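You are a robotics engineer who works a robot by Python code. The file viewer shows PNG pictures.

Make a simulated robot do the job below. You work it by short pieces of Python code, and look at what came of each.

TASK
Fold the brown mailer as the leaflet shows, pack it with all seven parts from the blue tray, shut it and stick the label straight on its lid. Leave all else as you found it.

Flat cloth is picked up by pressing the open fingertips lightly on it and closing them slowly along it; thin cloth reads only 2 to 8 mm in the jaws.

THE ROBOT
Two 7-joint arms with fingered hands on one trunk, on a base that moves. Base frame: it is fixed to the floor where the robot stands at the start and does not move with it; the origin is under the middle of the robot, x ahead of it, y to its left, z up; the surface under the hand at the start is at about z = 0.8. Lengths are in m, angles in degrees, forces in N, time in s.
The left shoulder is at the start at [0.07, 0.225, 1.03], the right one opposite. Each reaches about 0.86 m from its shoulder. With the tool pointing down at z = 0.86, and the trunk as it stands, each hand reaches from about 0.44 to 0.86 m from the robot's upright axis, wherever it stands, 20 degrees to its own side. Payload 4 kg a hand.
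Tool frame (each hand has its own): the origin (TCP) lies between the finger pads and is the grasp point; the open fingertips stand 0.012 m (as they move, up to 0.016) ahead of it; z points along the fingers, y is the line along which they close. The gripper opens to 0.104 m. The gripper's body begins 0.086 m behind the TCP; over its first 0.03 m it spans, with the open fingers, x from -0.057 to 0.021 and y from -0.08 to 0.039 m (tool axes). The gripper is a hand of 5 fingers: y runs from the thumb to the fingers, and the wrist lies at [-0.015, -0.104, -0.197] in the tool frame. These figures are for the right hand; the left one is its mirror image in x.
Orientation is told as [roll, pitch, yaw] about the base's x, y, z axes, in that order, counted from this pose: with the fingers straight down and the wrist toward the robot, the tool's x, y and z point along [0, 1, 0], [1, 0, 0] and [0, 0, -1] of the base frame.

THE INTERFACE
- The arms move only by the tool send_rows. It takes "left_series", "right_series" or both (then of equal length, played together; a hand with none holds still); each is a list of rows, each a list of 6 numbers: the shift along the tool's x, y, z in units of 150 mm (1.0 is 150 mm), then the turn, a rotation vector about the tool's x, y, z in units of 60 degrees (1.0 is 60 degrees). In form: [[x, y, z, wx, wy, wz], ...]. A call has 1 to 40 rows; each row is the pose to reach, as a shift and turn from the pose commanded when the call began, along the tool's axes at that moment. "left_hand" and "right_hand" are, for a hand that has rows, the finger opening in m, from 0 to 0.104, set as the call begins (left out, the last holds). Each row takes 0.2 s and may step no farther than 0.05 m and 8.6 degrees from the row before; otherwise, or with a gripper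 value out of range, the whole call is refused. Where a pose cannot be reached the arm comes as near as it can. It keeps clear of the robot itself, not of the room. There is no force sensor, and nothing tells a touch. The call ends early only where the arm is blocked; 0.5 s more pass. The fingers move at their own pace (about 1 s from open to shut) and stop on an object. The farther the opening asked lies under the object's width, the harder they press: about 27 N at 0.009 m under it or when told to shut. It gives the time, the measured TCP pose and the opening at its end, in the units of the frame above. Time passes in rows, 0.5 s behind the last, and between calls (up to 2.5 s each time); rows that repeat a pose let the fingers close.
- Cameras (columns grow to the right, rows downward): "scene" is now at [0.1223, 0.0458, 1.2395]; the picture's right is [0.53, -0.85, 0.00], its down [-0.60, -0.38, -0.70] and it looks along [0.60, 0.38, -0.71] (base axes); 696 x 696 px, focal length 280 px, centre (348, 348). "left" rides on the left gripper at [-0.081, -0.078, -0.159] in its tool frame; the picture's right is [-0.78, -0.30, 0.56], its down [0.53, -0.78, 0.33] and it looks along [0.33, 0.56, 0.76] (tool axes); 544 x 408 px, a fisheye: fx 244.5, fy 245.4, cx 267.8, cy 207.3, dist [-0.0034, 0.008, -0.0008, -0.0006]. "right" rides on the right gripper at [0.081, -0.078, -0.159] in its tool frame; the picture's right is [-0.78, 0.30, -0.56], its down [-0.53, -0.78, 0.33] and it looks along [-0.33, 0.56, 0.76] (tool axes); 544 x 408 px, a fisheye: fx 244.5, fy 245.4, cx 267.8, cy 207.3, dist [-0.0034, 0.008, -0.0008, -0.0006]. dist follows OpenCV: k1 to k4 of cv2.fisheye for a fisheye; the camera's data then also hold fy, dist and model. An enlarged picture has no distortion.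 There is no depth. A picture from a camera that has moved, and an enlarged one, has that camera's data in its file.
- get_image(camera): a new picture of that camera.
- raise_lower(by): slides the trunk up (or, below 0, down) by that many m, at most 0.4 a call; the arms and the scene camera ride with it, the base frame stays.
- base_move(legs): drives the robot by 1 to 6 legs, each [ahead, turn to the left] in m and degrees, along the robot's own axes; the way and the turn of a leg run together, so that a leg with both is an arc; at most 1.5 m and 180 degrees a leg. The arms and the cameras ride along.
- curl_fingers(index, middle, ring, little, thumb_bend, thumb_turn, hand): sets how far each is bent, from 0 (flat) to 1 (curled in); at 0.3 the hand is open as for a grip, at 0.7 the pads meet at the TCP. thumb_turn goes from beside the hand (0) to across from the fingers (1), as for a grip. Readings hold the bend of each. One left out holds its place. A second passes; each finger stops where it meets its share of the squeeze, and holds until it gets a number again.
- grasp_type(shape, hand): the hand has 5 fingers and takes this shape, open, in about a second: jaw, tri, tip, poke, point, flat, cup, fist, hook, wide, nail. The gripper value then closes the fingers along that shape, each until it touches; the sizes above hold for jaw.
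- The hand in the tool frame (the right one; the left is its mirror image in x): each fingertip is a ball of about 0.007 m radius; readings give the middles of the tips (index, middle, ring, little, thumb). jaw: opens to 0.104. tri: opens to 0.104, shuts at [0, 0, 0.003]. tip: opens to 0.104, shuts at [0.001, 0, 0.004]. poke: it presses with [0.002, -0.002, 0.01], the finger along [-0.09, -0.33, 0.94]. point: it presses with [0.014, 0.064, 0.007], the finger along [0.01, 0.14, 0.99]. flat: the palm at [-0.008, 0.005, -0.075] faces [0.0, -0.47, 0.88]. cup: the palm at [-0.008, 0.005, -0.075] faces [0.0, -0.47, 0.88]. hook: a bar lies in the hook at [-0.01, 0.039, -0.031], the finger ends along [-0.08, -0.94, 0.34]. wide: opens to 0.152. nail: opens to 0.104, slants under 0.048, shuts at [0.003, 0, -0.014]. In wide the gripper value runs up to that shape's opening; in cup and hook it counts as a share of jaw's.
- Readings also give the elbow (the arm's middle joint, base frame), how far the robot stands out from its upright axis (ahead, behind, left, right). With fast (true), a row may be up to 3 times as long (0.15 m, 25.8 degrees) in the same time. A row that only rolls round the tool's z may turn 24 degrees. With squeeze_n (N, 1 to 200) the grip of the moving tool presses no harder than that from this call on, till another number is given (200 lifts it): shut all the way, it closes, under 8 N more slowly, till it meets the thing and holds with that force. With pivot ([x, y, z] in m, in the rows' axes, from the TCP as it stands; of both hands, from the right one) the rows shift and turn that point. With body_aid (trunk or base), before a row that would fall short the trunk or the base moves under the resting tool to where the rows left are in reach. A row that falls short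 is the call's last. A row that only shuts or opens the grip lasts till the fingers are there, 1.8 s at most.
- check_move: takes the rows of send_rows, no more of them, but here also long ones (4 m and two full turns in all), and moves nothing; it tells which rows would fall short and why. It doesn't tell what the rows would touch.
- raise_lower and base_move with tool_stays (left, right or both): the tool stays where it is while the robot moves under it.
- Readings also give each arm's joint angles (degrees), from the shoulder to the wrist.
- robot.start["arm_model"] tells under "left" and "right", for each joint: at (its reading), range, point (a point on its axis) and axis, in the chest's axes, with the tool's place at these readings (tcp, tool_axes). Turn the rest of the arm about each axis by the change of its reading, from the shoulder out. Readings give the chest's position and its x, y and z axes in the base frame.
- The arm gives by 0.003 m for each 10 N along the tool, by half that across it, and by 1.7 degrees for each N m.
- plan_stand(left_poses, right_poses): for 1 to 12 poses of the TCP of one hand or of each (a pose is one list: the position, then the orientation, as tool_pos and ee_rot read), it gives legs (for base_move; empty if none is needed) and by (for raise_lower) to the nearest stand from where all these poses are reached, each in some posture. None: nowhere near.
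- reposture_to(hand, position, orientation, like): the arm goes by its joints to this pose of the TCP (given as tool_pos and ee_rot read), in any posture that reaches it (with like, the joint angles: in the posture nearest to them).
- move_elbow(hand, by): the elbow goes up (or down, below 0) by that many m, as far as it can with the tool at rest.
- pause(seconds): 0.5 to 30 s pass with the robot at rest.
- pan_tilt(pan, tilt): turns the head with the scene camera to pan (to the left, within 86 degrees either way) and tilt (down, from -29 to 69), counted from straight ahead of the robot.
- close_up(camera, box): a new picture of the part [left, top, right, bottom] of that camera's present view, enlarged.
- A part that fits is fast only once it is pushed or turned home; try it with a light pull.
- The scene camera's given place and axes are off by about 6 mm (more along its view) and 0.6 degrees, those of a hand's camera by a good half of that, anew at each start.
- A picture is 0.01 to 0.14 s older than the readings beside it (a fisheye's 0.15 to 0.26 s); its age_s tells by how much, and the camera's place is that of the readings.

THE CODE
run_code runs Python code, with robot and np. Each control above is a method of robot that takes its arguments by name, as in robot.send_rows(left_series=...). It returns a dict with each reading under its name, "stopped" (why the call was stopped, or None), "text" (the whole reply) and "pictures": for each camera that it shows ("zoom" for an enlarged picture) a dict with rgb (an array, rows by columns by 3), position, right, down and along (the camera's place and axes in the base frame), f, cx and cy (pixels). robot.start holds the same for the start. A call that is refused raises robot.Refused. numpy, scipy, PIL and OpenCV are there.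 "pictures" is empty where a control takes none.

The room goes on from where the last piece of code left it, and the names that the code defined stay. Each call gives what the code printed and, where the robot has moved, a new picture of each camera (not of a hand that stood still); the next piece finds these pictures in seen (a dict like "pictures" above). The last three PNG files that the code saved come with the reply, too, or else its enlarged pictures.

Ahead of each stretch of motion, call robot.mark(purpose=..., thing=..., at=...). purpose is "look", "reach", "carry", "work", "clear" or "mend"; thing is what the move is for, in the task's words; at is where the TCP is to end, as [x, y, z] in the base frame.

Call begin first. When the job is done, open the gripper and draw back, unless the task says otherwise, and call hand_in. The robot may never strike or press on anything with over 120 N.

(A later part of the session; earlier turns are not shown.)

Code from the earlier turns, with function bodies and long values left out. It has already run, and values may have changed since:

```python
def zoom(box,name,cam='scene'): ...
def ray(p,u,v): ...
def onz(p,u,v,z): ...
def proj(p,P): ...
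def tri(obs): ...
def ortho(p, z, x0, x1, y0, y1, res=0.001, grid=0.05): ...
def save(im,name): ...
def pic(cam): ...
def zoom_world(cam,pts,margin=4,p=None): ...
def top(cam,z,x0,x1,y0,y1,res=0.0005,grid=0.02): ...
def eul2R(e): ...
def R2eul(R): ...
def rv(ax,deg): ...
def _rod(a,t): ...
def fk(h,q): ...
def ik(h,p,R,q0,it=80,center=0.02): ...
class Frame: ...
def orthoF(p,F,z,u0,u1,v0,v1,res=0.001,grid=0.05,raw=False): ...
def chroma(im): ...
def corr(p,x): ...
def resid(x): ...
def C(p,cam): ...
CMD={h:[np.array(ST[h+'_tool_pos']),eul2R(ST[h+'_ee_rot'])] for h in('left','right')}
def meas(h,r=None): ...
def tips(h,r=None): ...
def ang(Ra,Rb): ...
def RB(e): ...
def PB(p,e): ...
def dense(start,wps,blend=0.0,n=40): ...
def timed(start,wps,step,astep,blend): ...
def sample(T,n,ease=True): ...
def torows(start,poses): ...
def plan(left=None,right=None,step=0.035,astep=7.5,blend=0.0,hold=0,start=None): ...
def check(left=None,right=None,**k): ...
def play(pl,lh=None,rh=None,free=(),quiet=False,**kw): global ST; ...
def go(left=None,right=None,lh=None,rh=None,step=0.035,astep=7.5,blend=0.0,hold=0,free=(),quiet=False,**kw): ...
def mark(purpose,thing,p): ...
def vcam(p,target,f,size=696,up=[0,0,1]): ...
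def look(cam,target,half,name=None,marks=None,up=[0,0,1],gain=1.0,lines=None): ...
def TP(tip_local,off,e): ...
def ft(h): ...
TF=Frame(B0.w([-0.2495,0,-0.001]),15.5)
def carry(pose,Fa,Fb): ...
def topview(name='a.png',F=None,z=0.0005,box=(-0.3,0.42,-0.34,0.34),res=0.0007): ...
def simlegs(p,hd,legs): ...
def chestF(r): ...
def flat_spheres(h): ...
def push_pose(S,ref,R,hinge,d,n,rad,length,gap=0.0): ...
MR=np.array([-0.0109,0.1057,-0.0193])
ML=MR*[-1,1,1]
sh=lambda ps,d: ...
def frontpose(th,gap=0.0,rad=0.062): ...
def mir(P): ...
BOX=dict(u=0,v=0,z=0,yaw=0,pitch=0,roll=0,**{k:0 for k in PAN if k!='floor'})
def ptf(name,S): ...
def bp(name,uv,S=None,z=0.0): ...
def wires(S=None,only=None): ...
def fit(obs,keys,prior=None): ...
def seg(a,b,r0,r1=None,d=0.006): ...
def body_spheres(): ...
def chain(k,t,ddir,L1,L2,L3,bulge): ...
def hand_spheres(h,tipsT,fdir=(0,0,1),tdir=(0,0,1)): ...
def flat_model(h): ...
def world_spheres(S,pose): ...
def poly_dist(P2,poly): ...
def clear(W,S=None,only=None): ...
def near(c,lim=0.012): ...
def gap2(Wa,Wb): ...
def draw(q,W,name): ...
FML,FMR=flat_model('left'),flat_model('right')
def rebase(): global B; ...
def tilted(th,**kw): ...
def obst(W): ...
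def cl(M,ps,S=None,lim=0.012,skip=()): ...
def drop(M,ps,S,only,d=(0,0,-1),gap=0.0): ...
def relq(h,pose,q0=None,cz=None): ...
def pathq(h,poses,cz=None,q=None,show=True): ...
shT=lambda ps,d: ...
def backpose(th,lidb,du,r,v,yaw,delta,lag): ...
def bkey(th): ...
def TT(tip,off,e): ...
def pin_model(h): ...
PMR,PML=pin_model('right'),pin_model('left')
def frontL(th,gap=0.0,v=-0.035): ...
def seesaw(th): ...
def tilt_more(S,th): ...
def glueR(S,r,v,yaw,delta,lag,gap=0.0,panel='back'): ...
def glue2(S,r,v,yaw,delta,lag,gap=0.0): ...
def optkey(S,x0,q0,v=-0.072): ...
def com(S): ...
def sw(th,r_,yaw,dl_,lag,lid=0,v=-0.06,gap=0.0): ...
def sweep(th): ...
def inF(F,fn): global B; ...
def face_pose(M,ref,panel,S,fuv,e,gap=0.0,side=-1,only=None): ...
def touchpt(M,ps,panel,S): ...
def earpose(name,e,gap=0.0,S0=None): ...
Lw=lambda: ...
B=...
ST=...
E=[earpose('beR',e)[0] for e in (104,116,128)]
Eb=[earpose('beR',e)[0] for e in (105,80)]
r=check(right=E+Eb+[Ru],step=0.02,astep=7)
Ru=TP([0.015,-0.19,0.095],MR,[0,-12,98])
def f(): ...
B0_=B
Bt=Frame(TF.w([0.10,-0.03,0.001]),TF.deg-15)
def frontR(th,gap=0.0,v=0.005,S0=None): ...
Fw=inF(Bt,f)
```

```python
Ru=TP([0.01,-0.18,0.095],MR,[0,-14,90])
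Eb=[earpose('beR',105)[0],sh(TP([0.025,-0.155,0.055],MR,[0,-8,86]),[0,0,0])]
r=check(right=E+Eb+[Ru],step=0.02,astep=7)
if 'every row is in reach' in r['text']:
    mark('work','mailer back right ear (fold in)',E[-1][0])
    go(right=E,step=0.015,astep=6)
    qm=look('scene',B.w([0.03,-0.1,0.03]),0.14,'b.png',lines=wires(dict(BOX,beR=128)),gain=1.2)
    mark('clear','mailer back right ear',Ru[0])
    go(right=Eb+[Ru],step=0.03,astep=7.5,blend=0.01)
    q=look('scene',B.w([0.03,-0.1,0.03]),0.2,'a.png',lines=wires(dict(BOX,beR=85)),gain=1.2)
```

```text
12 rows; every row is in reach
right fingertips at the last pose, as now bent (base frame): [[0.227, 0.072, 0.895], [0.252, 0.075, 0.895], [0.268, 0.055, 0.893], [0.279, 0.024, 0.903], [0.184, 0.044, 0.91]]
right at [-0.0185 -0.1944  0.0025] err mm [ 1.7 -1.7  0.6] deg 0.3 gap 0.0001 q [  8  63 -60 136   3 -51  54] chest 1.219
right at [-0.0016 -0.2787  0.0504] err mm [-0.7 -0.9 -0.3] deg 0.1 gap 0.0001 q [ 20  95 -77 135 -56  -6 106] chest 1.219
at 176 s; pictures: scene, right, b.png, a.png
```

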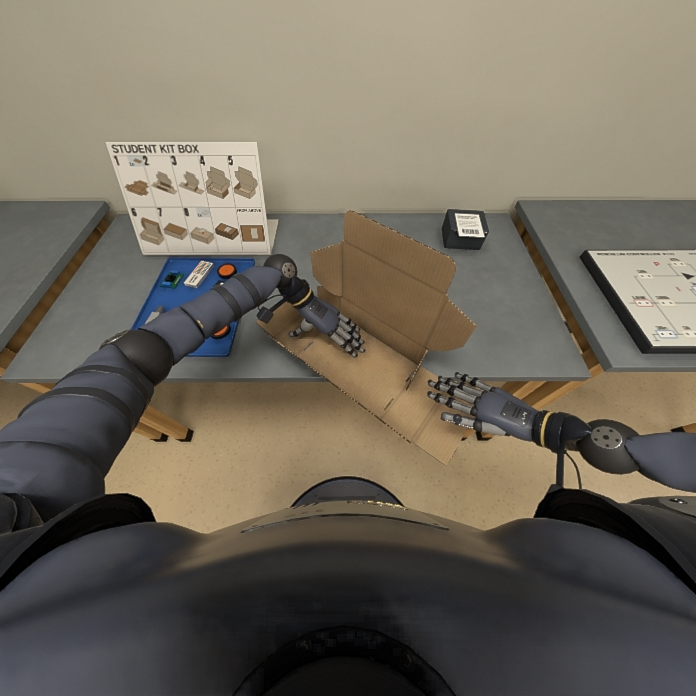

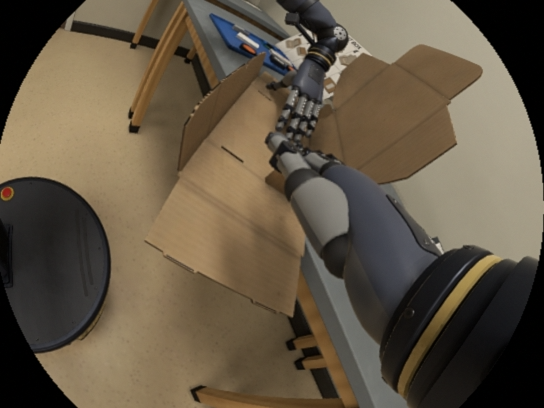

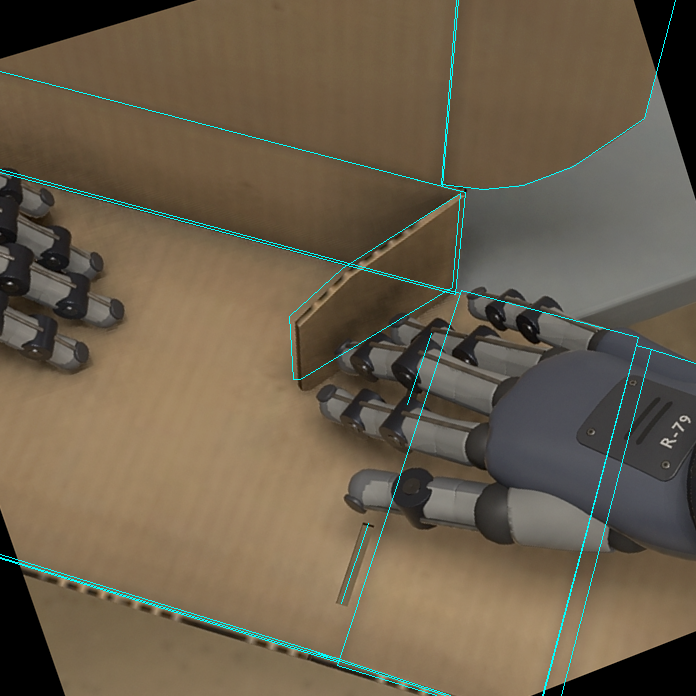

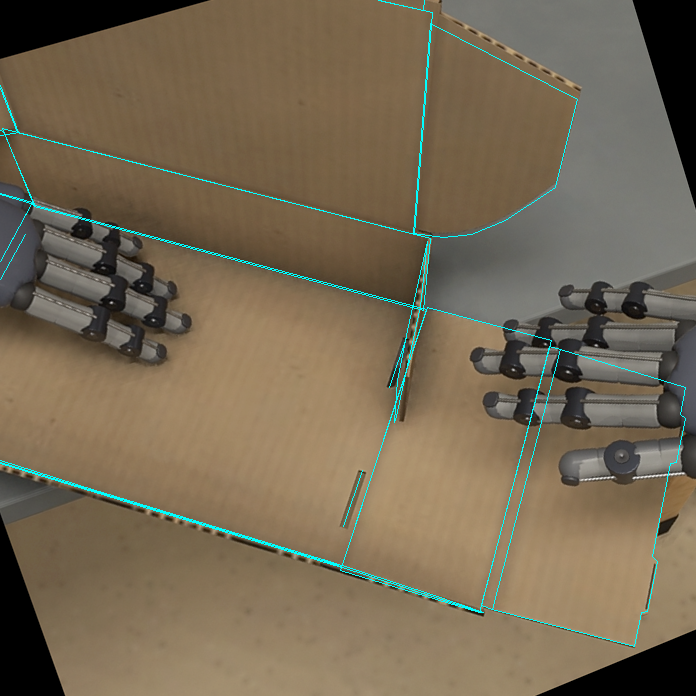

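```python
BOX.update(beR=82,back=89,front=72)
L1=sh(CMD['left'],[0,0,0.0045])
def midF(Fa,Fb,t): return Frame(Fa.w([0,0,0])*(1-t)+Fb.w([0,0,0])*t,Fa.deg*(1-t)+Fb.deg*t)
Bt=Frame(np.r_[Bt.w([0,0,0])[:2],B.w([0,0,0])[2]],Bt.deg)
LW=[L1]+[carry(L1,B,midF(B,Bt,t)) for t in (0.25,0.5,0.75,1)]
Rpre=inF(Bt,lambda:sh(frontR(72,0.025)[0],[0,-0.01,0.045]))
pl=plan(left=LW,right=[Rpre],step=0.015,astep=3.5,blend=0.001)
n=len(pl['left'])
for a,b in zip(pl['left'],pl['right']):
    t=np.clip(ang(a[1],L1[1])/(Bt.deg-B.deg),0,1);F=midF(B,Bt,t)
    print(round(t,2),inF(F,lambda:cl(FMR,b,None,0.025)),cl(FMR,b,None,0.015),round(gap2(world_spheres(PML,a),world_spheres(FMR,b)),3))
r=check(left=LW,right=[Rpre],step=0.015,astep=3.5,blend=0.001)
```

```text
0.0 {} {} 0.186
0.06 {} {} 0.177
0.12 {} {} 0.17
0.19 {} {} 0.163
0.25 {} {} 0.158
0.32 {} {} 0.152
0.38 {'front': 16, 'feR': 18} {} 0.148
0.45 {'front': 11, 'feR': 18} {} 0.145
0.52 {'front': 11, 'feR': 18} {} 0.142
0.58 {'front': 8, 'feR': 21} {} 0.14
0.65 {'front': 5, 'feR': 23} {} 0.138
0.71 {'front': 7, 'feR': 24} {} 0.137
0.78 {'front': 6} {'front': 13} 0.136
0.85 {'front': 9} {'front': 8} 0.135
0.91 {'front': 13} {'front': 5} 0.135
0.97 {'front': 18} {'front': 5} 0.135
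1.0 {'front': 22} {'front': 6} 0.135
17 rows; every row is in reach
left fingertips at the last pose, as now bent (base frame): [[0.378, 0.264, 0.811], [0.403, 0.259, 0.808], [0.421, 0.275, 0.81], [0.437, 0.3, 0.823], [0.324, 0.435, 0.805]]
right fingertips at the last pose, as now bent (base frame): [[0.198, 0.269, 0.883], [0.223, 0.263, 0.882], [0.233, 0.241, 0.881], [0.235, 0.209, 0.893], [0.15, 0.254, 0.9]]
at 176 s; pictures: scene
```

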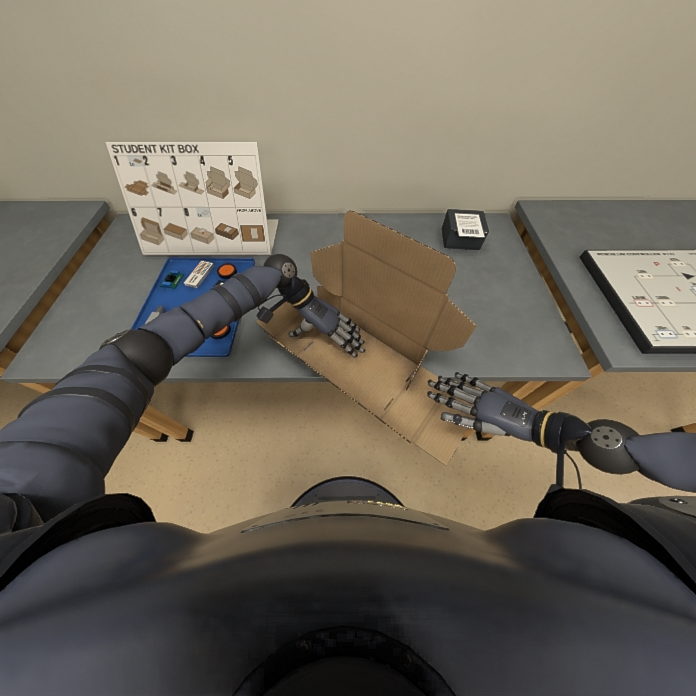

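```python
Rpre=sh(Rpre,[0,0,0.012])
r=check(left=LW,right=[Rpre],step=0.018,astep=4,blend=0.001)
if 'every row is in reach' in r['text']:
    mark('carry','mailer (turn it to the working place)',LW[-1][0])
    go(left=LW,right=[Rpre],step=0.018,astep=4,blend=0.001)
    B=Bt;print(ST['left_fingertips'])
    q=look('scene',B.w([0.0,0,0.03]),0.36,'a.png',lines=wires(),gain=1.2)
```

```text
14 rows; right hand would fall short: row 7, 8, 9, 10, 11, 12 (row 7: joint 4 at its end (1 is at the shoulder); short by 0.007 m and 1.0 degrees; another posture of the arm reaches the last pose; with body_aid the robot looks for a place from which the rows are in reach)
left fingertips at the last pose, as now bent (base frame): [[0.378, 0.264, 0.811], [0.403, 0.259, 0.808], [0.421, 0.275, 0.81], [0.437, 0.3, 0.823], [0.324, 0.435, 0.805]]
right fingertips at the last pose, as now bent (base frame): [[0.198, 0.269, 0.895], [0.223, 0.263, 0.894], [0.233, 0.241, 0.893], [0.235, 0.209, 0.905], [0.15, 0.254, 0.912]]
at 176 s; pictures: scene
```

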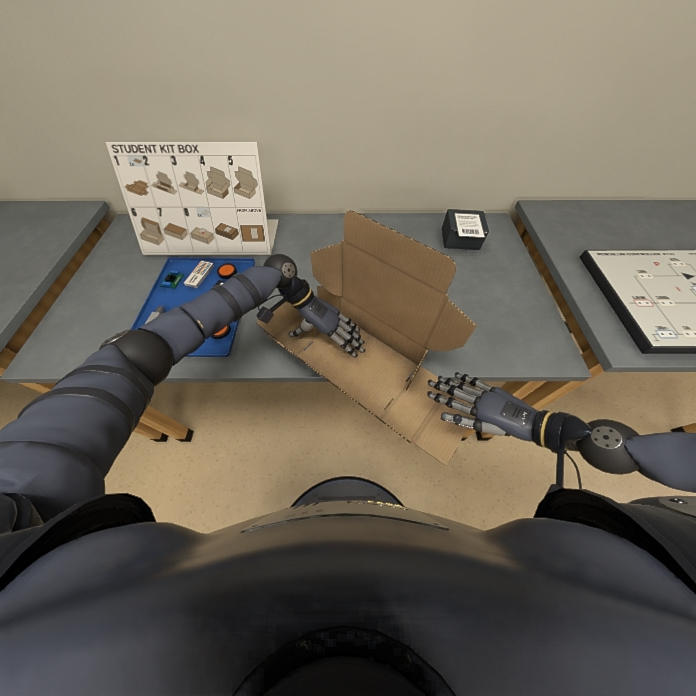

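```python
Rpre=inF(Bt,lambda:TP([-0.145,-0.02,0.097],MR,[0,-22,56]))
pl=plan(left=LW,right=[Rpre],step=0.018,astep=4,blend=0.001);mn=1
for a,b in zip(pl['left'],pl['right']):
    t=np.clip(ang(a[1],L1[1])/(Bt.deg-B.deg),0,1)
    for F in (midF(B,Bt,t),midF(B,Bt,t*0.6)): mn=min(mn,min(inF(F,lambda:clear(world_spheres(FMR,b))).values()))
print('min clear',mn)
r=check(left=LW,right=[Rpre],step=0.018,astep=4,blend=0.001)
if 'every row is in reach' in r['text'] and mn>0.006:
    mark('carry','mailer (turn it to the working place)',LW[-1][0])
    go(left=LW,right=[Rpre],step=0.018,astep=4,blend=0.001)
    B=Bt;print(ST['left_fingertips'])
    q=look('scene',B.w([0.0,0,0.03]),0.36,'a.png',lines=wires(),gain=1.2)
```

```text
min clear 0.014731589652565089
12 rows; every row is in reach
left fingertips at the last pose, as now bent (base frame): [[0.378, 0.264, 0.811], [0.403, 0.259, 0.808], [0.421, 0.275, 0.81], [0.437, 0.3, 0.823], [0.324, 0.435, 0.805]]
right fingertips at the last pose, as now bent (base frame): [[0.205, 0.232, 0.895], [0.23, 0.228, 0.897], [0.243, 0.207, 0.893], [0.248, 0.175, 0.901], [0.157, 0.21, 0.904]]
left at [-0.0045  0.1267 -0.0056] err mm [-0.  -0.9  3.4] deg 0.7 gap 0.1617 q [ 51  26 -65  73  84 -64 -57] chest 1.220
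right at [-0.0985 -0.1363  0.0398] err mm [ 0.6 -1.2  0.3] deg 0.2 gap 0.0001 q [ 13  58 -76 139 -26 -43  64] chest 1.220
[[-0.0114, 0.0963, -0.0248], [0.0101, 0.1069, -0.0207], [0.0338, 0.097, -0.0247], [0.0544, 0.0755, -0.0361], [0.0129, -0.0787, -0.0111]]
at 179 s; pictures: scene, right, left, a.png
```

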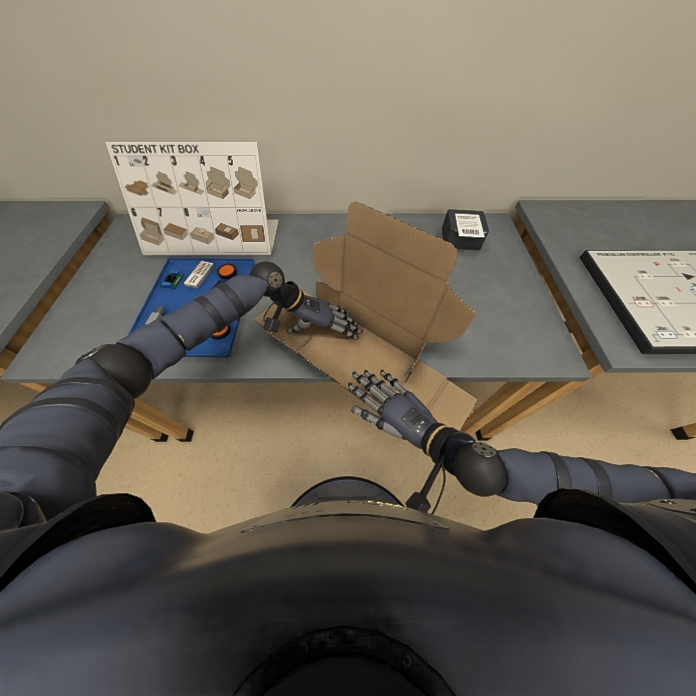

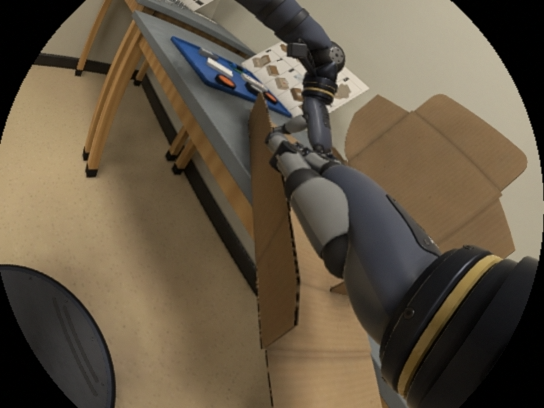

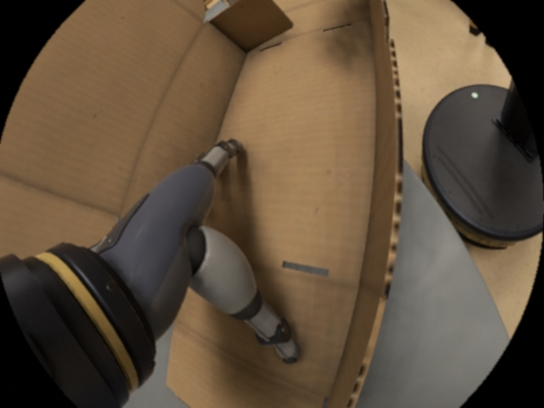

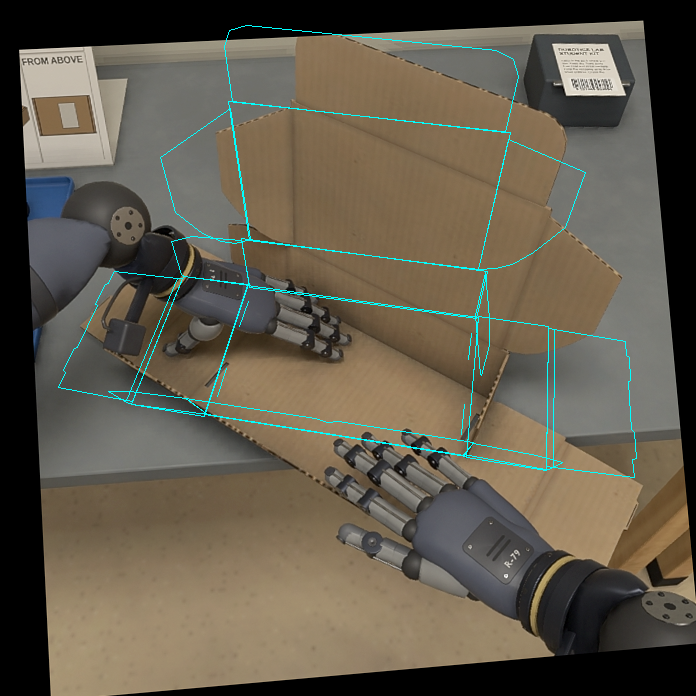

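```python
BOX.update(yaw=-21,u=-0.003,v=0.0)
q2=look('scene',bp('floor',(0.05,-0.15))[0],0.22,'a.png',gain=1.3,lines=wires())
q3=look('scene',bp('floor',(0,0.17))[0],0.2,'b.png',gain=1.3,lines=wires())
```

```text
at 179 s; pictures: a.png, b.png
```

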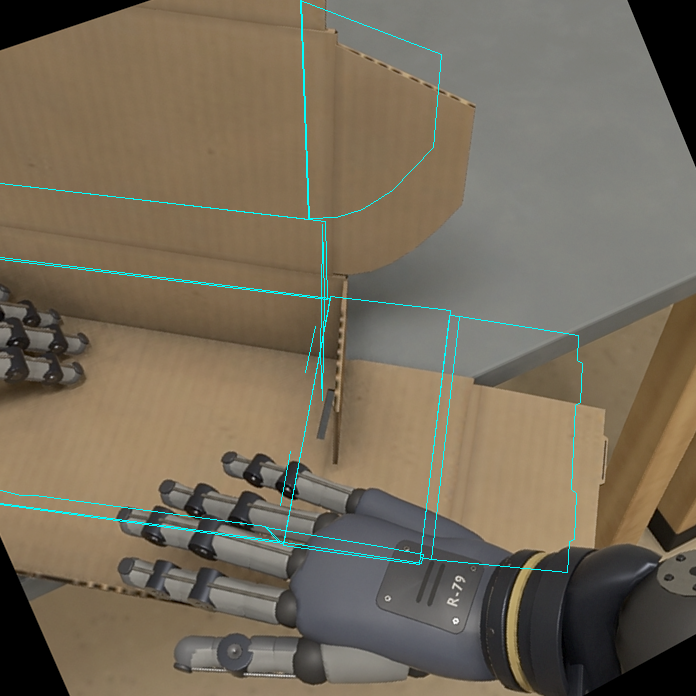

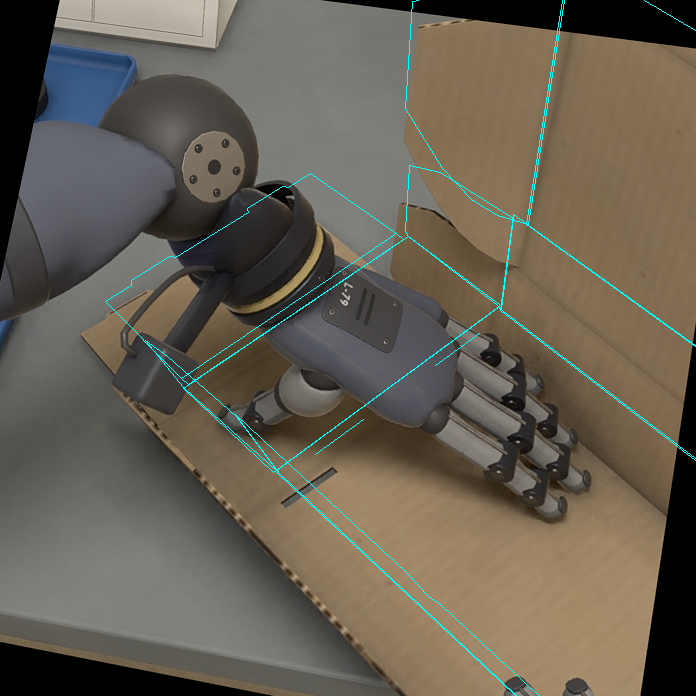

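```python
fit([(q2,330,390,'floor',(0.0635,-0.1267)),(q2,321,438,'floor',(0.028,-0.1267)),(q2,604,409,'inR',(0.081,-0.294)),(q2,474,377,'outR',(0.088,-0.211)),(q2,336,463,'beR',(0.0905,-0.2115)),(q2,475,106,'duR',(0.303,-0.191)),(q2,338,275,'back',(0.165,-0.127)),
(q3,335,469,'floor',(-0.028,0.1267)),(q3,284,504,'floor',(-0.0635,0.1267)),(q3,82,335,'inL',(-0.081,0.294)),(q3,112,391,'feL',(-0.146,0.212)),(q3,399,205,'beL',(0.146,0.212)),(q3,417,26,'duL',(0.303,0.191))],['u','v','yaw','back','beR','front','duL','lid'])
rebase()
print('centre',TF.l(B.w([0,0,0])),B.deg-TF.deg,'com',TF.l(com(BOX)))
print(B.l(tips('left')).round(4),B.l(tips('right')).round(4),R2eul(B.R.T@CMD['left'][1]),R2eul(B.R.T@CMD['right'][1]))
```

```text
{'u': -0.0447, 'v': -0.0003, 'yaw': -23.4, 'back': 84.8, 'beR': 82.4, 'front': 69.4, 'duL': 38.8, 'lid': -0.2} res mm [1.5 0.3 1.1 1.  1.3 0.6 1.7 0.4 0.4 0.9 3.2 1.2 0.6]
centre [ 0.0568 -0.0187  0.001 ] -38.38376375687224 com [ 0.0802 -0.0366  0.0696]
[[ 0.0383  0.0308  0.0139]
 [ 0.0616  0.0358  0.0093]
 [ 0.0744  0.0579  0.014 ]
 [ 0.0779  0.087   0.0266]
 [-0.05    0.1844  0.0098]] [[-0.1077 -0.0661  0.0958]
 [-0.0839 -0.0586  0.0978]
 [-0.0634 -0.0728  0.0941]
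 [-0.0468 -0.1022  0.1015]
 [-0.1444 -0.1044  0.1039]] [  0.       2.5    -52.0451] [  0.     -22.      79.3838]
at 179 s; pictures: none, as the robot has not moved
```

```python
BOX.update(back=86,front=70.5,lid=0,duL=40)
piv=np.array([0.04,0.015,0.0])
Pt=Bt.w(piv)
def Frot(deg,P=Pt):
    F=Frame(np.zeros(3),deg);return Frame(P-F.R@piv,deg)
B1=Frot(B.deg)
La=TP([0.056,0.031,0.0145],ML,[0,4,-54]);Lb=TP([0.04,0.015,0.011],ML,[0,5.5,-58]);Lc=TP([0.04,0.015,0.0005],ML,[0,5.5,-58])
Ld=carry(Lc,B,B1);Le=inF(Bt,lambda:TP([0.04,0.015,0.0005],ML,[0,5.5,-75]))
for w in (La,Lb,Lc): print(cl(PML,w))
print(inF(Bt,lambda:(cl(PML,Le),cl(PML,Le,dict(BOX,front=130)))))
def pushR(t,gap):
    F=Frot(B.deg+(Bt.deg-B.deg)*t)
    def g():
        ps=face_pose(FMR,MR,'front',BOX,(-0.0865-0.036,np.interp(t,[0,1],[-0.068,-0.075])),[0,-16,np.interp(t,[0,1],[72,54])],gap if gap>0 else 0)
        if gap<0: ps=sh(ps,[-gap,0,0])
        print(t,touchpt(FMR,ps,'front',BOX),cl(FMR,ps,None,0.02));return ps
    return inF(F,g)
R0=pushR(0,0.012);RW=[pushR(t,g) for t,g in((0,0.0005),(0.33,-0.003),(0.66,-0.003),(1,-0.003))]
Rm=(R0[0]+[0,0,0.06],R0[1])
_=pathq('right',[Rm,R0]+RW)
print(B.l(Rm[0]+Rm[1]@MR),cl(FMR,Rm),TF.l(R0[0]+R0[1]@np.array([0.081,-0.078,-0.159])))
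```

```text
{'floor': 5, 'back': 4, 'table': 6}
{'floor': 2, 'table': 3}
{'floor': -7, 'feL': 10, 'outL': 5, 'table': -7}
({'floor': -7, 'back': 3, 'duL': 8, 'outL': 5, 'spL': 11, 'table': -7}, {'floor': -7, 'back': 3, 'duL': 8, 'outL': 5, 'spL': 11, 'table': -7})
0 (61, [-0.118, -0.111]) {'front': 12, 'feR': 17}
Traceback (most recent call last):
  File "code120", line 14, in g
    ps=face_pose(FMR,MR,'front',BOX,(-0.0865-0.036,np.interp(t,[0,1],[-0.068,-0.075])),[0,-16,np.interp(t,[0,1],[72,54])],gap if gap>0 else 0)
  File "code105", line 8, in face_pose
    Rp,t=ptf(panel,S);R=RB(e) if np.ndim(e)==1 else e
                        ~~^^^
  File "code16", line 10, in RB
    def RB(e): return B.R@eul2R(e)          # orientation given in the mailer's frame
                          ~~~~~^^^
  File "code9", line 4, in eul2R
    def eul2R(e): return Rot.from_euler('xyz',e,degrees=True).as_matrix()@R0
                         ~~~~~~~~~~~~~~~~~~~~~~~~~~~~~~~~~~~~~~~~~~~~~~~~^~~
ValueError: setting an array element with a sequence. The requested array has an inhomogeneous shape after 2 dimensions. The detected shape was (2, 3) + inhomogeneous part.
at 179 s; pictures: none, as the robot has not moved
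```

```python
Rs0=R0
R0=np.array([[0,1,0],[1,0,0],[0,0,-1.]])
print(R2eul(eul2R([3,4,5])),ang(meas('left')[1],CMD['left'][1]),B.deg-TF.deg)
RW=[pushR(t,g) for t,g in((0,0.0005),(0.33,-0.003),(0.66,-0.003),(1,-0.003))]
Rm=(Rs0[0]+[0,0,0.06],Rs0[1])
_=pathq('right',[Rm,Rs0]+RW)
print(B.l(Rm[0]+Rm[1]@MR),cl(FMR,Rm),TF.l(Rs0[0]+Rs0[1]@np.array([0.081,-0.078,-0.159])))
```

```text
[3. 4. 5.] 0.6959231470680632 -38.38376375687224
0 (61, [-0.118, -0.111]) {'front': 1, 'feR': 6}
0.33 (61, [-0.118, -0.116]) {'front': -3, 'feR': 3}
0.66 (61, [-0.12, -0.121]) {'front': -3, 'feR': 1}
1 (61, [-0.122, -0.126]) {'front': -3, 'feR': -1}
[  9  42 -78 138 -25 -64  57] er 0.000 mg 6 elbow [-0.03 -0.54  0.17]
[  6  41 -78 127 -31 -55  62] er 0.000 mg 16 elbow [-0.05 -0.55  0.16]
[  6  42 -76 128 -29 -54  61] er 0.000 mg 16 elbow [-0.04 -0.55  0.16]
[  6  50 -74 130 -28 -48  63] er 0.000 mg 14 elbow [-0.03 -0.58  0.19]
[  6  56 -72 130 -27 -41  65] er 0.000 mg 13 elbow [-0.01 -0.6   0.22]
[  6  63 -70 130 -26 -34  67] er 0.000 mg 14 elbow [-0.   -0.62  0.25]
[-0.1174 -0.0354  0.0752] {'front': -4, 'feR': 11} [-0.2872 -0.0161  0.0999]
at 179 s; pictures: none, as the robot has not moved
```

```python
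Rm=(Rs0[0]+[0,0,0.078]+B.R@[-0.004,0.01,0],Rs0[1])
Rm=(Rm[0],Rm[1]);Rm=(Rm[0]+Rm[1]@MR-B.R@eul2R([0,-22,74])@MR,B.R@eul2R([0,-22,74]))
print(cl(FMR,Rm))
r=check(left=[La,Lb,Lc,Ld],right=[Rm],step=0.012,astep=5,blend=0.002)
if 'every row is in reach' in r['text']:
    mark('carry','mailer (slide it further onto the table)',Ld[0])
    go(left=[La,Lb,Lc,Ld],right=[Rm],step=0.012,astep=5,blend=0.002)
    B=B1;print(ST['left_fingertips'],B.l(tips('left')).round(4))
    q=look('scene',B.w([0.0,0,0.03]),0.36,'a.png',lines=wires(),gain=1.2)
```

```text
{}
9 rows; every row is in reach
left fingertips at the last pose, as now bent (base frame): [[0.391, 0.271, 0.806], [0.414, 0.264, 0.801], [0.435, 0.277, 0.805], [0.453, 0.301, 0.819], [0.387, 0.448, 0.809]]
right fingertips at the last pose, as now bent (base frame): [[0.184, 0.278, 0.892], [0.209, 0.273, 0.893], [0.219, 0.251, 0.89], [0.221, 0.218, 0.897], [0.134, 0.261, 0.901]]
left at [ 0.0056  0.1298 -0.0063] err mm [-0.1 -2.9  2.3] deg 0.8 gap 0.1582 q [ 54  21 -65  63  86 -69 -68] chest 1.219
right at [-0.1566 -0.1112  0.0349] err mm [ 0.3 -1.5 -0.8] deg 0.3 gap 0.0001 q [ 10  43 -80 137 -31 -58  60] chest 1.219
[[-0.0114, 0.0963, -0.0248], [0.0086, 0.1099, -0.0237], [0.0329, 0.0981, -0.0241], [0.0544, 0.0755, -0.0361], [0.0354, -0.0696, -0.0124]] [[ 0.0158  0.0078  0.0105]
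 [ 0.0399  0.0069  0.0083]
 [ 0.0544  0.0297  0.0097]
 [ 0.0613  0.0593  0.0236]
 [-0.032   0.1739  0.0118]]
at 181 s; pictures: scene, right, left, a.png
```

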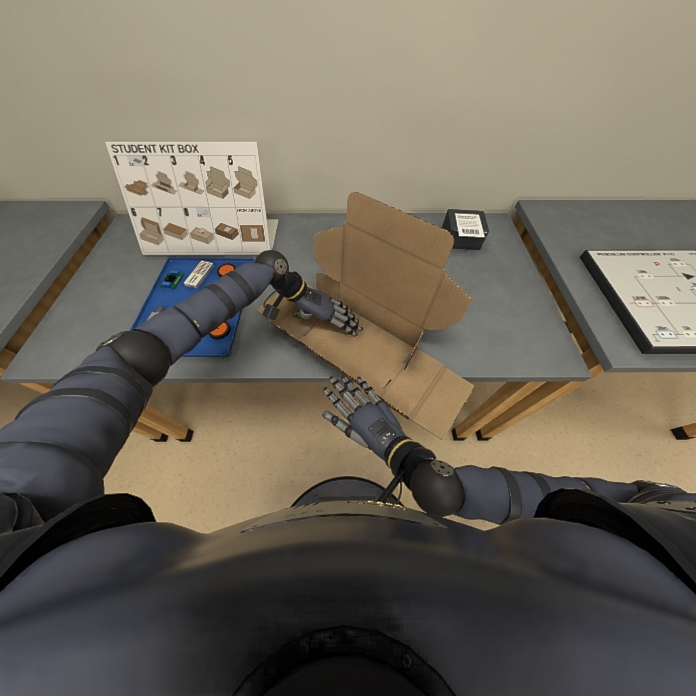

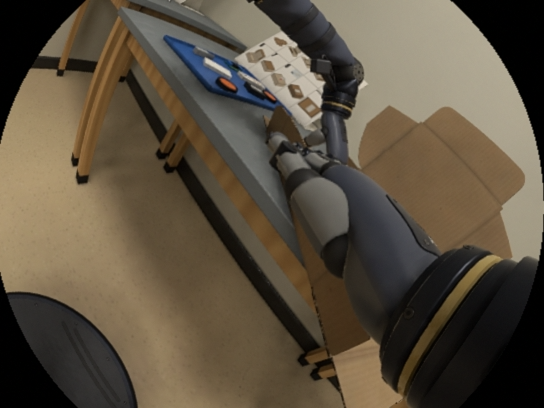

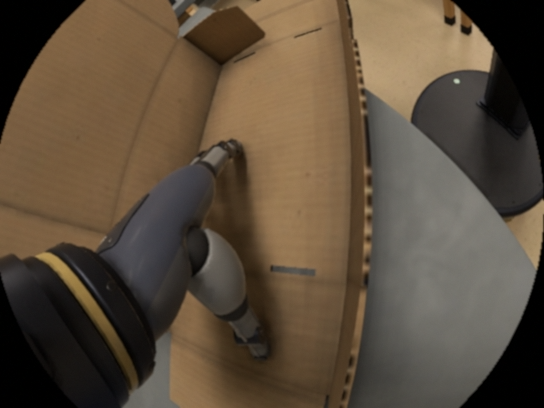

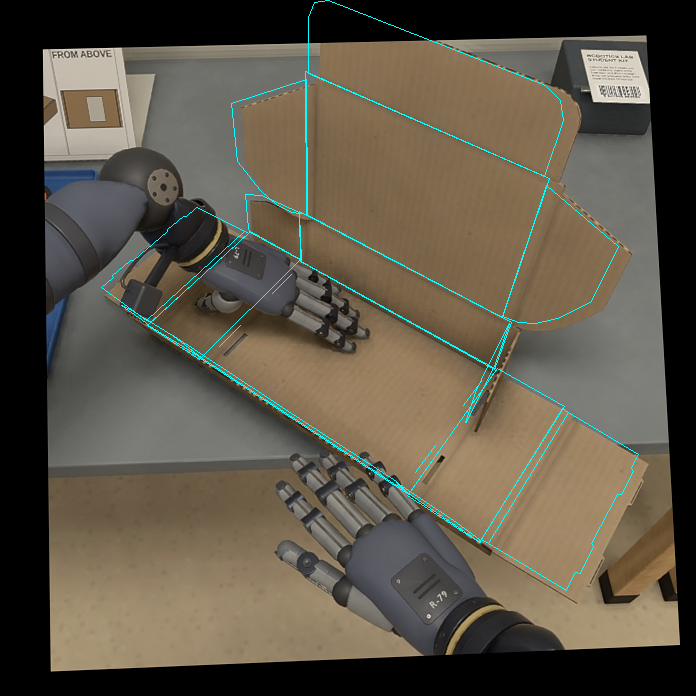

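```python
fit([(q,441,456,'floor',(-0.028,-0.1267)),(q,426,485,'floor',(-0.0635,-0.1267)),(q,245,335,'floor',(-0.028,0.1267)),(q,224,355,'floor',(-0.0635,0.1267)),(q,648,463,'inR',(0.081,-0.294)),(q,577,602,'inR',(-0.081,-0.294)),(q,632,254,'duR',(0.303,-0.191)),(q,490,554,'feR',(-0.146,-0.212))],['u','v','yaw','back','front'])
rebase()
PML=hand_spheres('left',[[-0.0114,0.0963,-0.0248],[0.0109,0.1057,-0.0193],[0.0329,0.0975,-0.024],[0.0544,0.0755,-0.0361],[0.0354,-0.0696,-0.0124]],fdir=(0,0.83,0.56),tdir=(0.25,-0.3,0.92)) if False else PML
piv=B.l(CMD['left'][0]+CMD['left'][1]@ML);piv[2]=0;Pt=B.w(piv);print(piv,B.deg-TF.deg)
def Frot(deg):
    F=Frame(np.zeros(3),deg);return Frame(Pt-F.R@piv,deg)
Bt=Frot(TF.deg-15);print(TF.l(Bt.w([0,0,0])))
def pushR(t,gap):
    F=Frot(B.deg+(Bt.deg-B.deg)*t)
    def g():
        ps=face_pose(FMR,MR,'front',BOX,(-0.0865-0.036,np.interp(t,[0,1],[-0.058,-0.058])),[0,-16,np.interp(t,[0,1],[72,54])],gap if gap>0 else 0)
        if gap<0: ps=sh(ps,[-gap,0,0])
        print(t,touchpt(FMR,ps,'front',BOX),cl(FMR,ps,None,0.02));return ps
    return inF(F,g)
Rs0=pushR(0,0.012);RW=[pushR(t,g) for t,g in((0,0.0005),(0.33,-0.003),(0.66,-0.003),(1,-0.003))]
pl=plan(right=[Rs0,RW[0]],step=0.02);print([cl(FMR,b) for b in pl['right']])
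Le=inF(Bt,lambda:TP(list(piv[:2])+[0.0005],ML,[0,5.5,-75]))
print(inF(Bt,lambda:cl(PML,Le)))
r=check(right=[Rs0]+RW,step=0.02)
```

```text
{'u': -0.0057, 'v': -0.0119, 'yaw': 0.3, 'back': 85.1, 'front': 69.7} res mm [2.  2.4 0.6 1.5 0.4 1.  0.7 0.4]
[0.0459 0.0266 0.    ] -38.03701313105851
[ 0.0913 -0.0397  0.001 ]
0 (61, [-0.117, -0.101]) {'front': 12}
0 (61, [-0.117, -0.101]) {'front': 1, 'feR': 10}
0.33 (61, [-0.118, -0.104]) {'front': -3, 'feR': 8}
0.66 (61, [-0.12, -0.107]) {'front': -3, 'feR': 8}
1 (61, [-0.122, -0.109]) {'front': -3, 'feR': 8}
[{'front': 9}, {'front': -6, 'feR': 11}, {'front': -2, 'feR': 10}, {'front': 3}, {'front': 9}, {'front': 8}, {'front': 1, 'feR': 10}]
{'floor': -7, 'back': -2, 'duL': 6, 'outL': 5, 'spL': 5, 'inL': 8, 'table': -7}
11 rows; every row is in reach
right fingertips at the last pose, as now bent (base frame): [[0.223, 0.183, 0.823], [0.248, 0.179, 0.823], [0.259, 0.157, 0.821], [0.264, 0.125, 0.831], [0.175, 0.164, 0.836]]
at 181 s; pictures: scene
```

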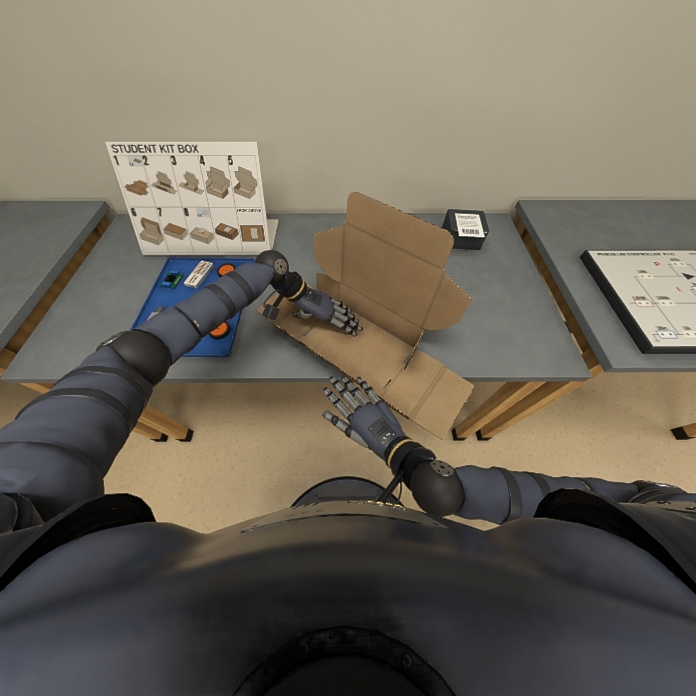

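```python
Rv=sh(Rs0,[-0.015,0,0.045])
pl=plan(right=[Rv,Rs0,RW[0]],step=0.02,blend=0.006);print([cl(FMR,b) for b in pl['right']])
Le=inF(Bt,lambda:TP(list(piv[:2])+[0.0005],ML,[0,5.5,-70]))
r=check(right=[Rv,Rs0,RW[0]],step=0.02,blend=0.006)
if 'every row is in reach' in r['text']:
    mark('reach','mailer front wall (to turn the mailer)',RW[0][0])
    go(right=[Rv,Rs0,RW[0]],step=0.02,blend=0.006)
    mark('work','mailer (turn it towards square)',RW[-1][0])
    go(left=[Le],right=RW[1:],step=0.011,astep=4)
    B=Bt;print(ST['left_fingertips'],B.l(tips('left')).round(4))
    q=look('scene',B.w([0.0,0,0.03]),0.36,'a.png',lines=wires(),gain=1.2)
```

```text
[{'front': 10}, {'front': 4}, {'front': 10}, {'front': 11}, {'front': 12}, {'front': 8}, {'front': 1, 'feR': 10}]
7 rows; every row is in reach
right fingertips at the last pose, as now bent (base frame): [[0.187, 0.264, 0.818], [0.212, 0.257, 0.818], [0.222, 0.235, 0.816], [0.223, 0.203, 0.826], [0.138, 0.249, 0.831]]
right at [-0.1789 -0.1469 -0.0293] err mm [-0.2 -0.7  0.1] deg 0.3 gap 0.0001 q [  8  43 -80 128 -30 -55  64] chest 1.219
left at [-0.0348  0.0966 -0.0059] err mm [ 0.3 -0.8  2.7] deg 0.6 gap 0.1588 q [ 52  27 -67  75  80 -62 -49] chest 1.220
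right at [-0.1084 -0.209  -0.0239] err mm [-0.8 -0.7  0.4] deg 0.2 gap 0.0001 q [ 11  63 -77 130 -29 -36  70] chest 1.220
[[-0.0114, 0.0963, -0.0248], [0.0125, 0.1103, -0.0241], [0.0329, 0.0981, -0.0241], [0.0544, 0.0755, -0.0361], [0.0363, -0.0716, -0.0134]] [[0.0218 0.0265 0.0105]
 [0.049  0.0216 0.0087]
 [0.064  0.04   0.0098]
 [0.0768 0.0675 0.0238]
 [0.0091 0.2009 0.0137]]
at 186 s; pictures: scene, right, left, a.png
```

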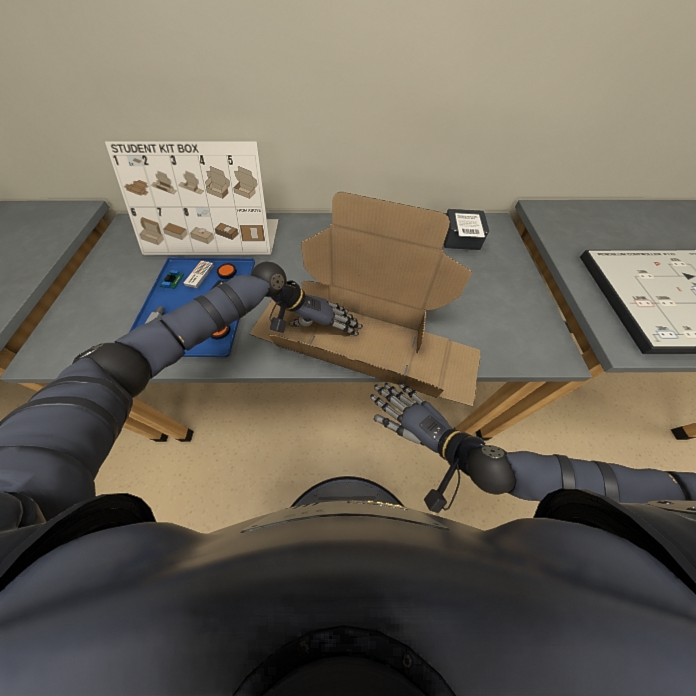

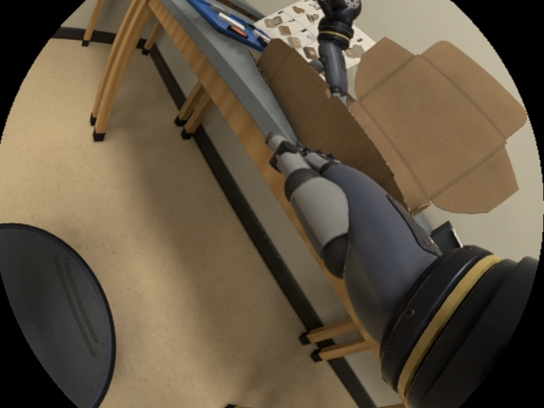

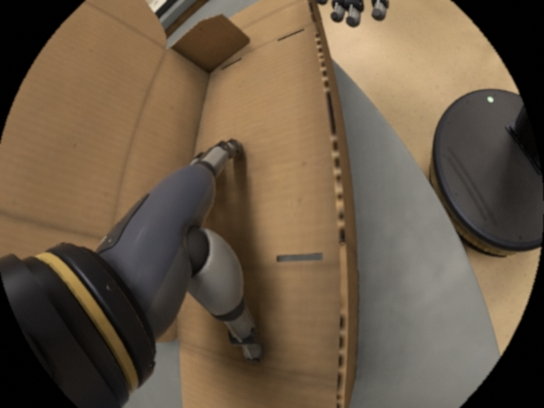

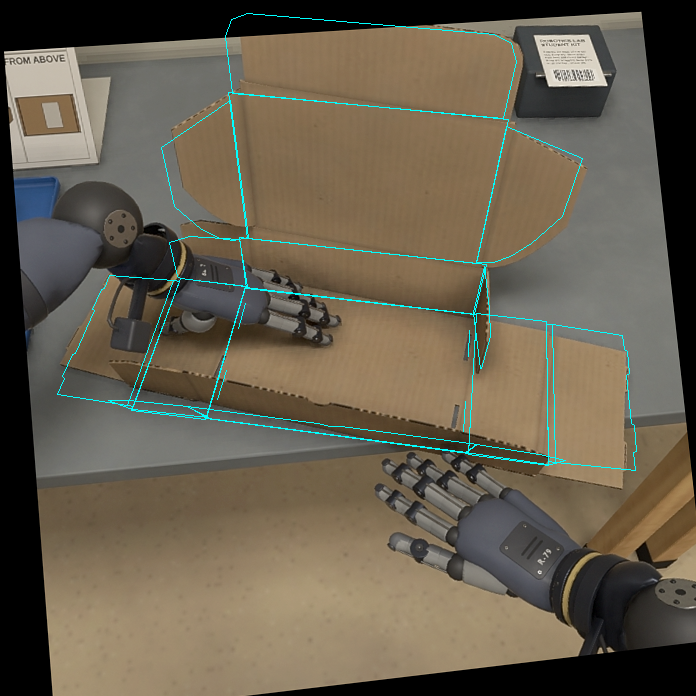

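```python
BOX.update(yaw=-5,front=88)
fit([(q,457,405,'floor',(-0.028,-0.1267)),(q,468,333,'floor',(0.0635,-0.1267)),(q,627,350,'inR',(0.081,-0.294)),(q,622,488,'inR',(-0.081,-0.294)),(q,61,364,'inL',(-0.081,0.294)),(q,586,168,'duR',(0.303,-0.191)),(q,171,130,'duL',(0.303,0.191)),(q,549,455,'feR',(-0.146,-0.212)),(q,109,361,'feL',(-0.146,0.212)),(q,184,224,'beL',(0.146,0.212))],['u','v','yaw','back','front','duL'])
rebase();print(TF.l(B.w([0,0,0])),B.deg-TF.deg,B.l(tips('left')).round(4),R2eul(B.R.T@CMD['left'][1]))
def reshape(M,old,new,n):  # move the thumb spheres of a model
    return M
TL=[[-0.0114,0.0963,-0.0248],[0.0109,0.1057,-0.0193],[0.0329,0.0975,-0.024],[0.0544,0.0755,-0.0361],[0.0355,-0.0705,-0.0125]]
PML=hand_spheres('left',TL,fdir=(0,0.83,0.56),tdir=(-0.3,-0.35,0.88))
PMR=PML*[-1,1,1,1]
print(cl(PML,meas('left'),dict(BOX,front=130),0.03))
for th in (70,90,110,125,134):
    ps,S=frontR(th,v=0.03);print(th,touchpt(FMR,ps,'front',S),cl(FMR,ps,S,0.02),round(gap2(world_spheres(FMR,ps),world_spheres(PML,CMD['left'])),3),relq('right',ps)[0].round(),TF.l(ps[0]+ps[1]@np.array([0.081,-0.078,-0.159])).round(3))
```

```text
{'u': 0.0083, 'v': 0.0047, 'yaw': -5.5, 'back': 85.2, 'front': 82.2, 'duL': 40.1} res mm [1.3 2.4 1.6 0.5 0.6 1.4 0.2 1.  0.9 3.4]
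[ 0.1005 -0.0372  0.001 ] -20.533013841221354 [[ 0.0113  0.023   0.0105]
 [ 0.0389  0.0207  0.0087]
 [ 0.0521  0.0405  0.0098]
 [ 0.0622  0.0691  0.0238]
 [-0.0181  0.1954  0.0137]] [ -0.      5.5   -64.467]
{'floor': -5, 'front': 5, 'back': 17, 'feL': -2, 'outL': 3, 'spL': 10, 'inL': 16, 'table': -4}
70 (61, [-0.147, -0.002]) {'front': 0} 0.095 [  7.  29. -67. 128. -17. -67.  47.] [-0.23   0.032  0.144]
90 (41, [-0.144, 0.033]) {'front': 0} 0.077 [ 15.  29. -68. 129.  -6. -75.  47.] [-0.204  0.032  0.171]
110 (41, [-0.148, 0.033]) {'front': 0} 0.059 [ 27.  30. -71. 128.   5. -80.  51.] [-0.175  0.032  0.189]
125 (41, [-0.15, 0.033]) {'front': 0} 0.045 [ 35.  31. -75. 126.  13. -81.  55.] [-0.153  0.032  0.196]
134 (41, [-0.151, 0.033]) {'front': 0} 0.036 [ 38.  31. -76. 125.  16. -80.  56.] [-0.141  0.031  0.195]
at 186 s; pictures: none, as the robot has not moved
```

```python
BOX.update(front=70,back=85.5)
mt=B.l(CMD['left'][0]+CMD['left'][1]@ML)
Lp1=TP([mt[0],mt[1],0.001],ML,[0,5.5,-73]);Lp=TP([mt[0],mt[1],-0.0035],ML,[0,2.5,-73])
print(cl(PML,Lp,dict(BOX,front=131),0.02))
Rb=sh(CMD['right'],[-0.022,0.01,0.005]);Rc=frontR(70,0.008,v=0.03)[0]
pl=plan(left=[Lp1,Lp],right=[Rb,Rc],step=0.025,blend=0.01);print([cl(FMR,b) for b in pl['right']])
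FW=[frontR(t,v=0.03)[0] for t in (72,85,100,112,124,133)]
r=check(right=[Rb,Rc]+FW,step=0.02)
if 'every row is in reach' in r['text']:
    mark('reach','mailer front wall',Rc[0])
    play(pl)
    mark('work','mailer front wall (fold up past upright)',FW[-1][0])
    go(right=FW,step=0.014,astep=5)
    print(ST['left_fingertips'],B.l(tips('left')).round(4))
    q=look('scene',B.w([-0.02,0,0.03]),0.3,'a.png',lines=wires(dict(BOX,front=128)),gain=1.2)
```

```text
{'floor': -8, 'front': 11, 'back': 10, 'feL': 10, 'outL': -7, 'spL': 2, 'inL': 7, 'table': -7}
[{'front': 3, 'feR': 7}, {}, {'front': 12}, {'front': 11}, {'front': 10}, {'front': 9}, {'front': 8}, {'front': 8}]
14 rows; every row is in reach
right fingertips at the last pose, as now bent (base frame): [[0.295, 0.307, 0.853], [0.318, 0.298, 0.848], [0.325, 0.274, 0.85], [0.327, 0.246, 0.866], [0.249, 0.303, 0.878]]
left at [-0.0053  0.1233 -0.0092] err mm [ 0.9 -0.7  9. ] deg 1.0 gap 0.1602 q [ 53  23 -65  65  87 -65 -65] chest 1.220
right at [-0.2107 -0.0184  0.0016] err mm [-1.2  0.7  0.9] deg 0.2 gap 0.0001 q [ 16  31 -78 128 -18 -70  57] chest 1.220
right at [-0.147  -0.0219  0.0352] err mm [-4.3 -0.2  2. ] deg 0.7 gap 0.0001 q [ 30  29 -68 125  13 -82  48] chest 1.219
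[[-0.0114, 0.0963, -0.0248], [0.0126, 0.1089, -0.0233], [0.0329, 0.0981, -0.0241], [0.0544, 0.0755, -0.0361], [0.0357, -0.072, -0.0159]] [[0.0124 0.0269 0.011 ]
 [0.039  0.0221 0.0093]
 [0.0552 0.0383 0.0109]
 [0.069  0.0657 0.0243]
 [0.0075 0.2019 0.0105]]
at 191 s; pictures: scene, right, left, a.png
```

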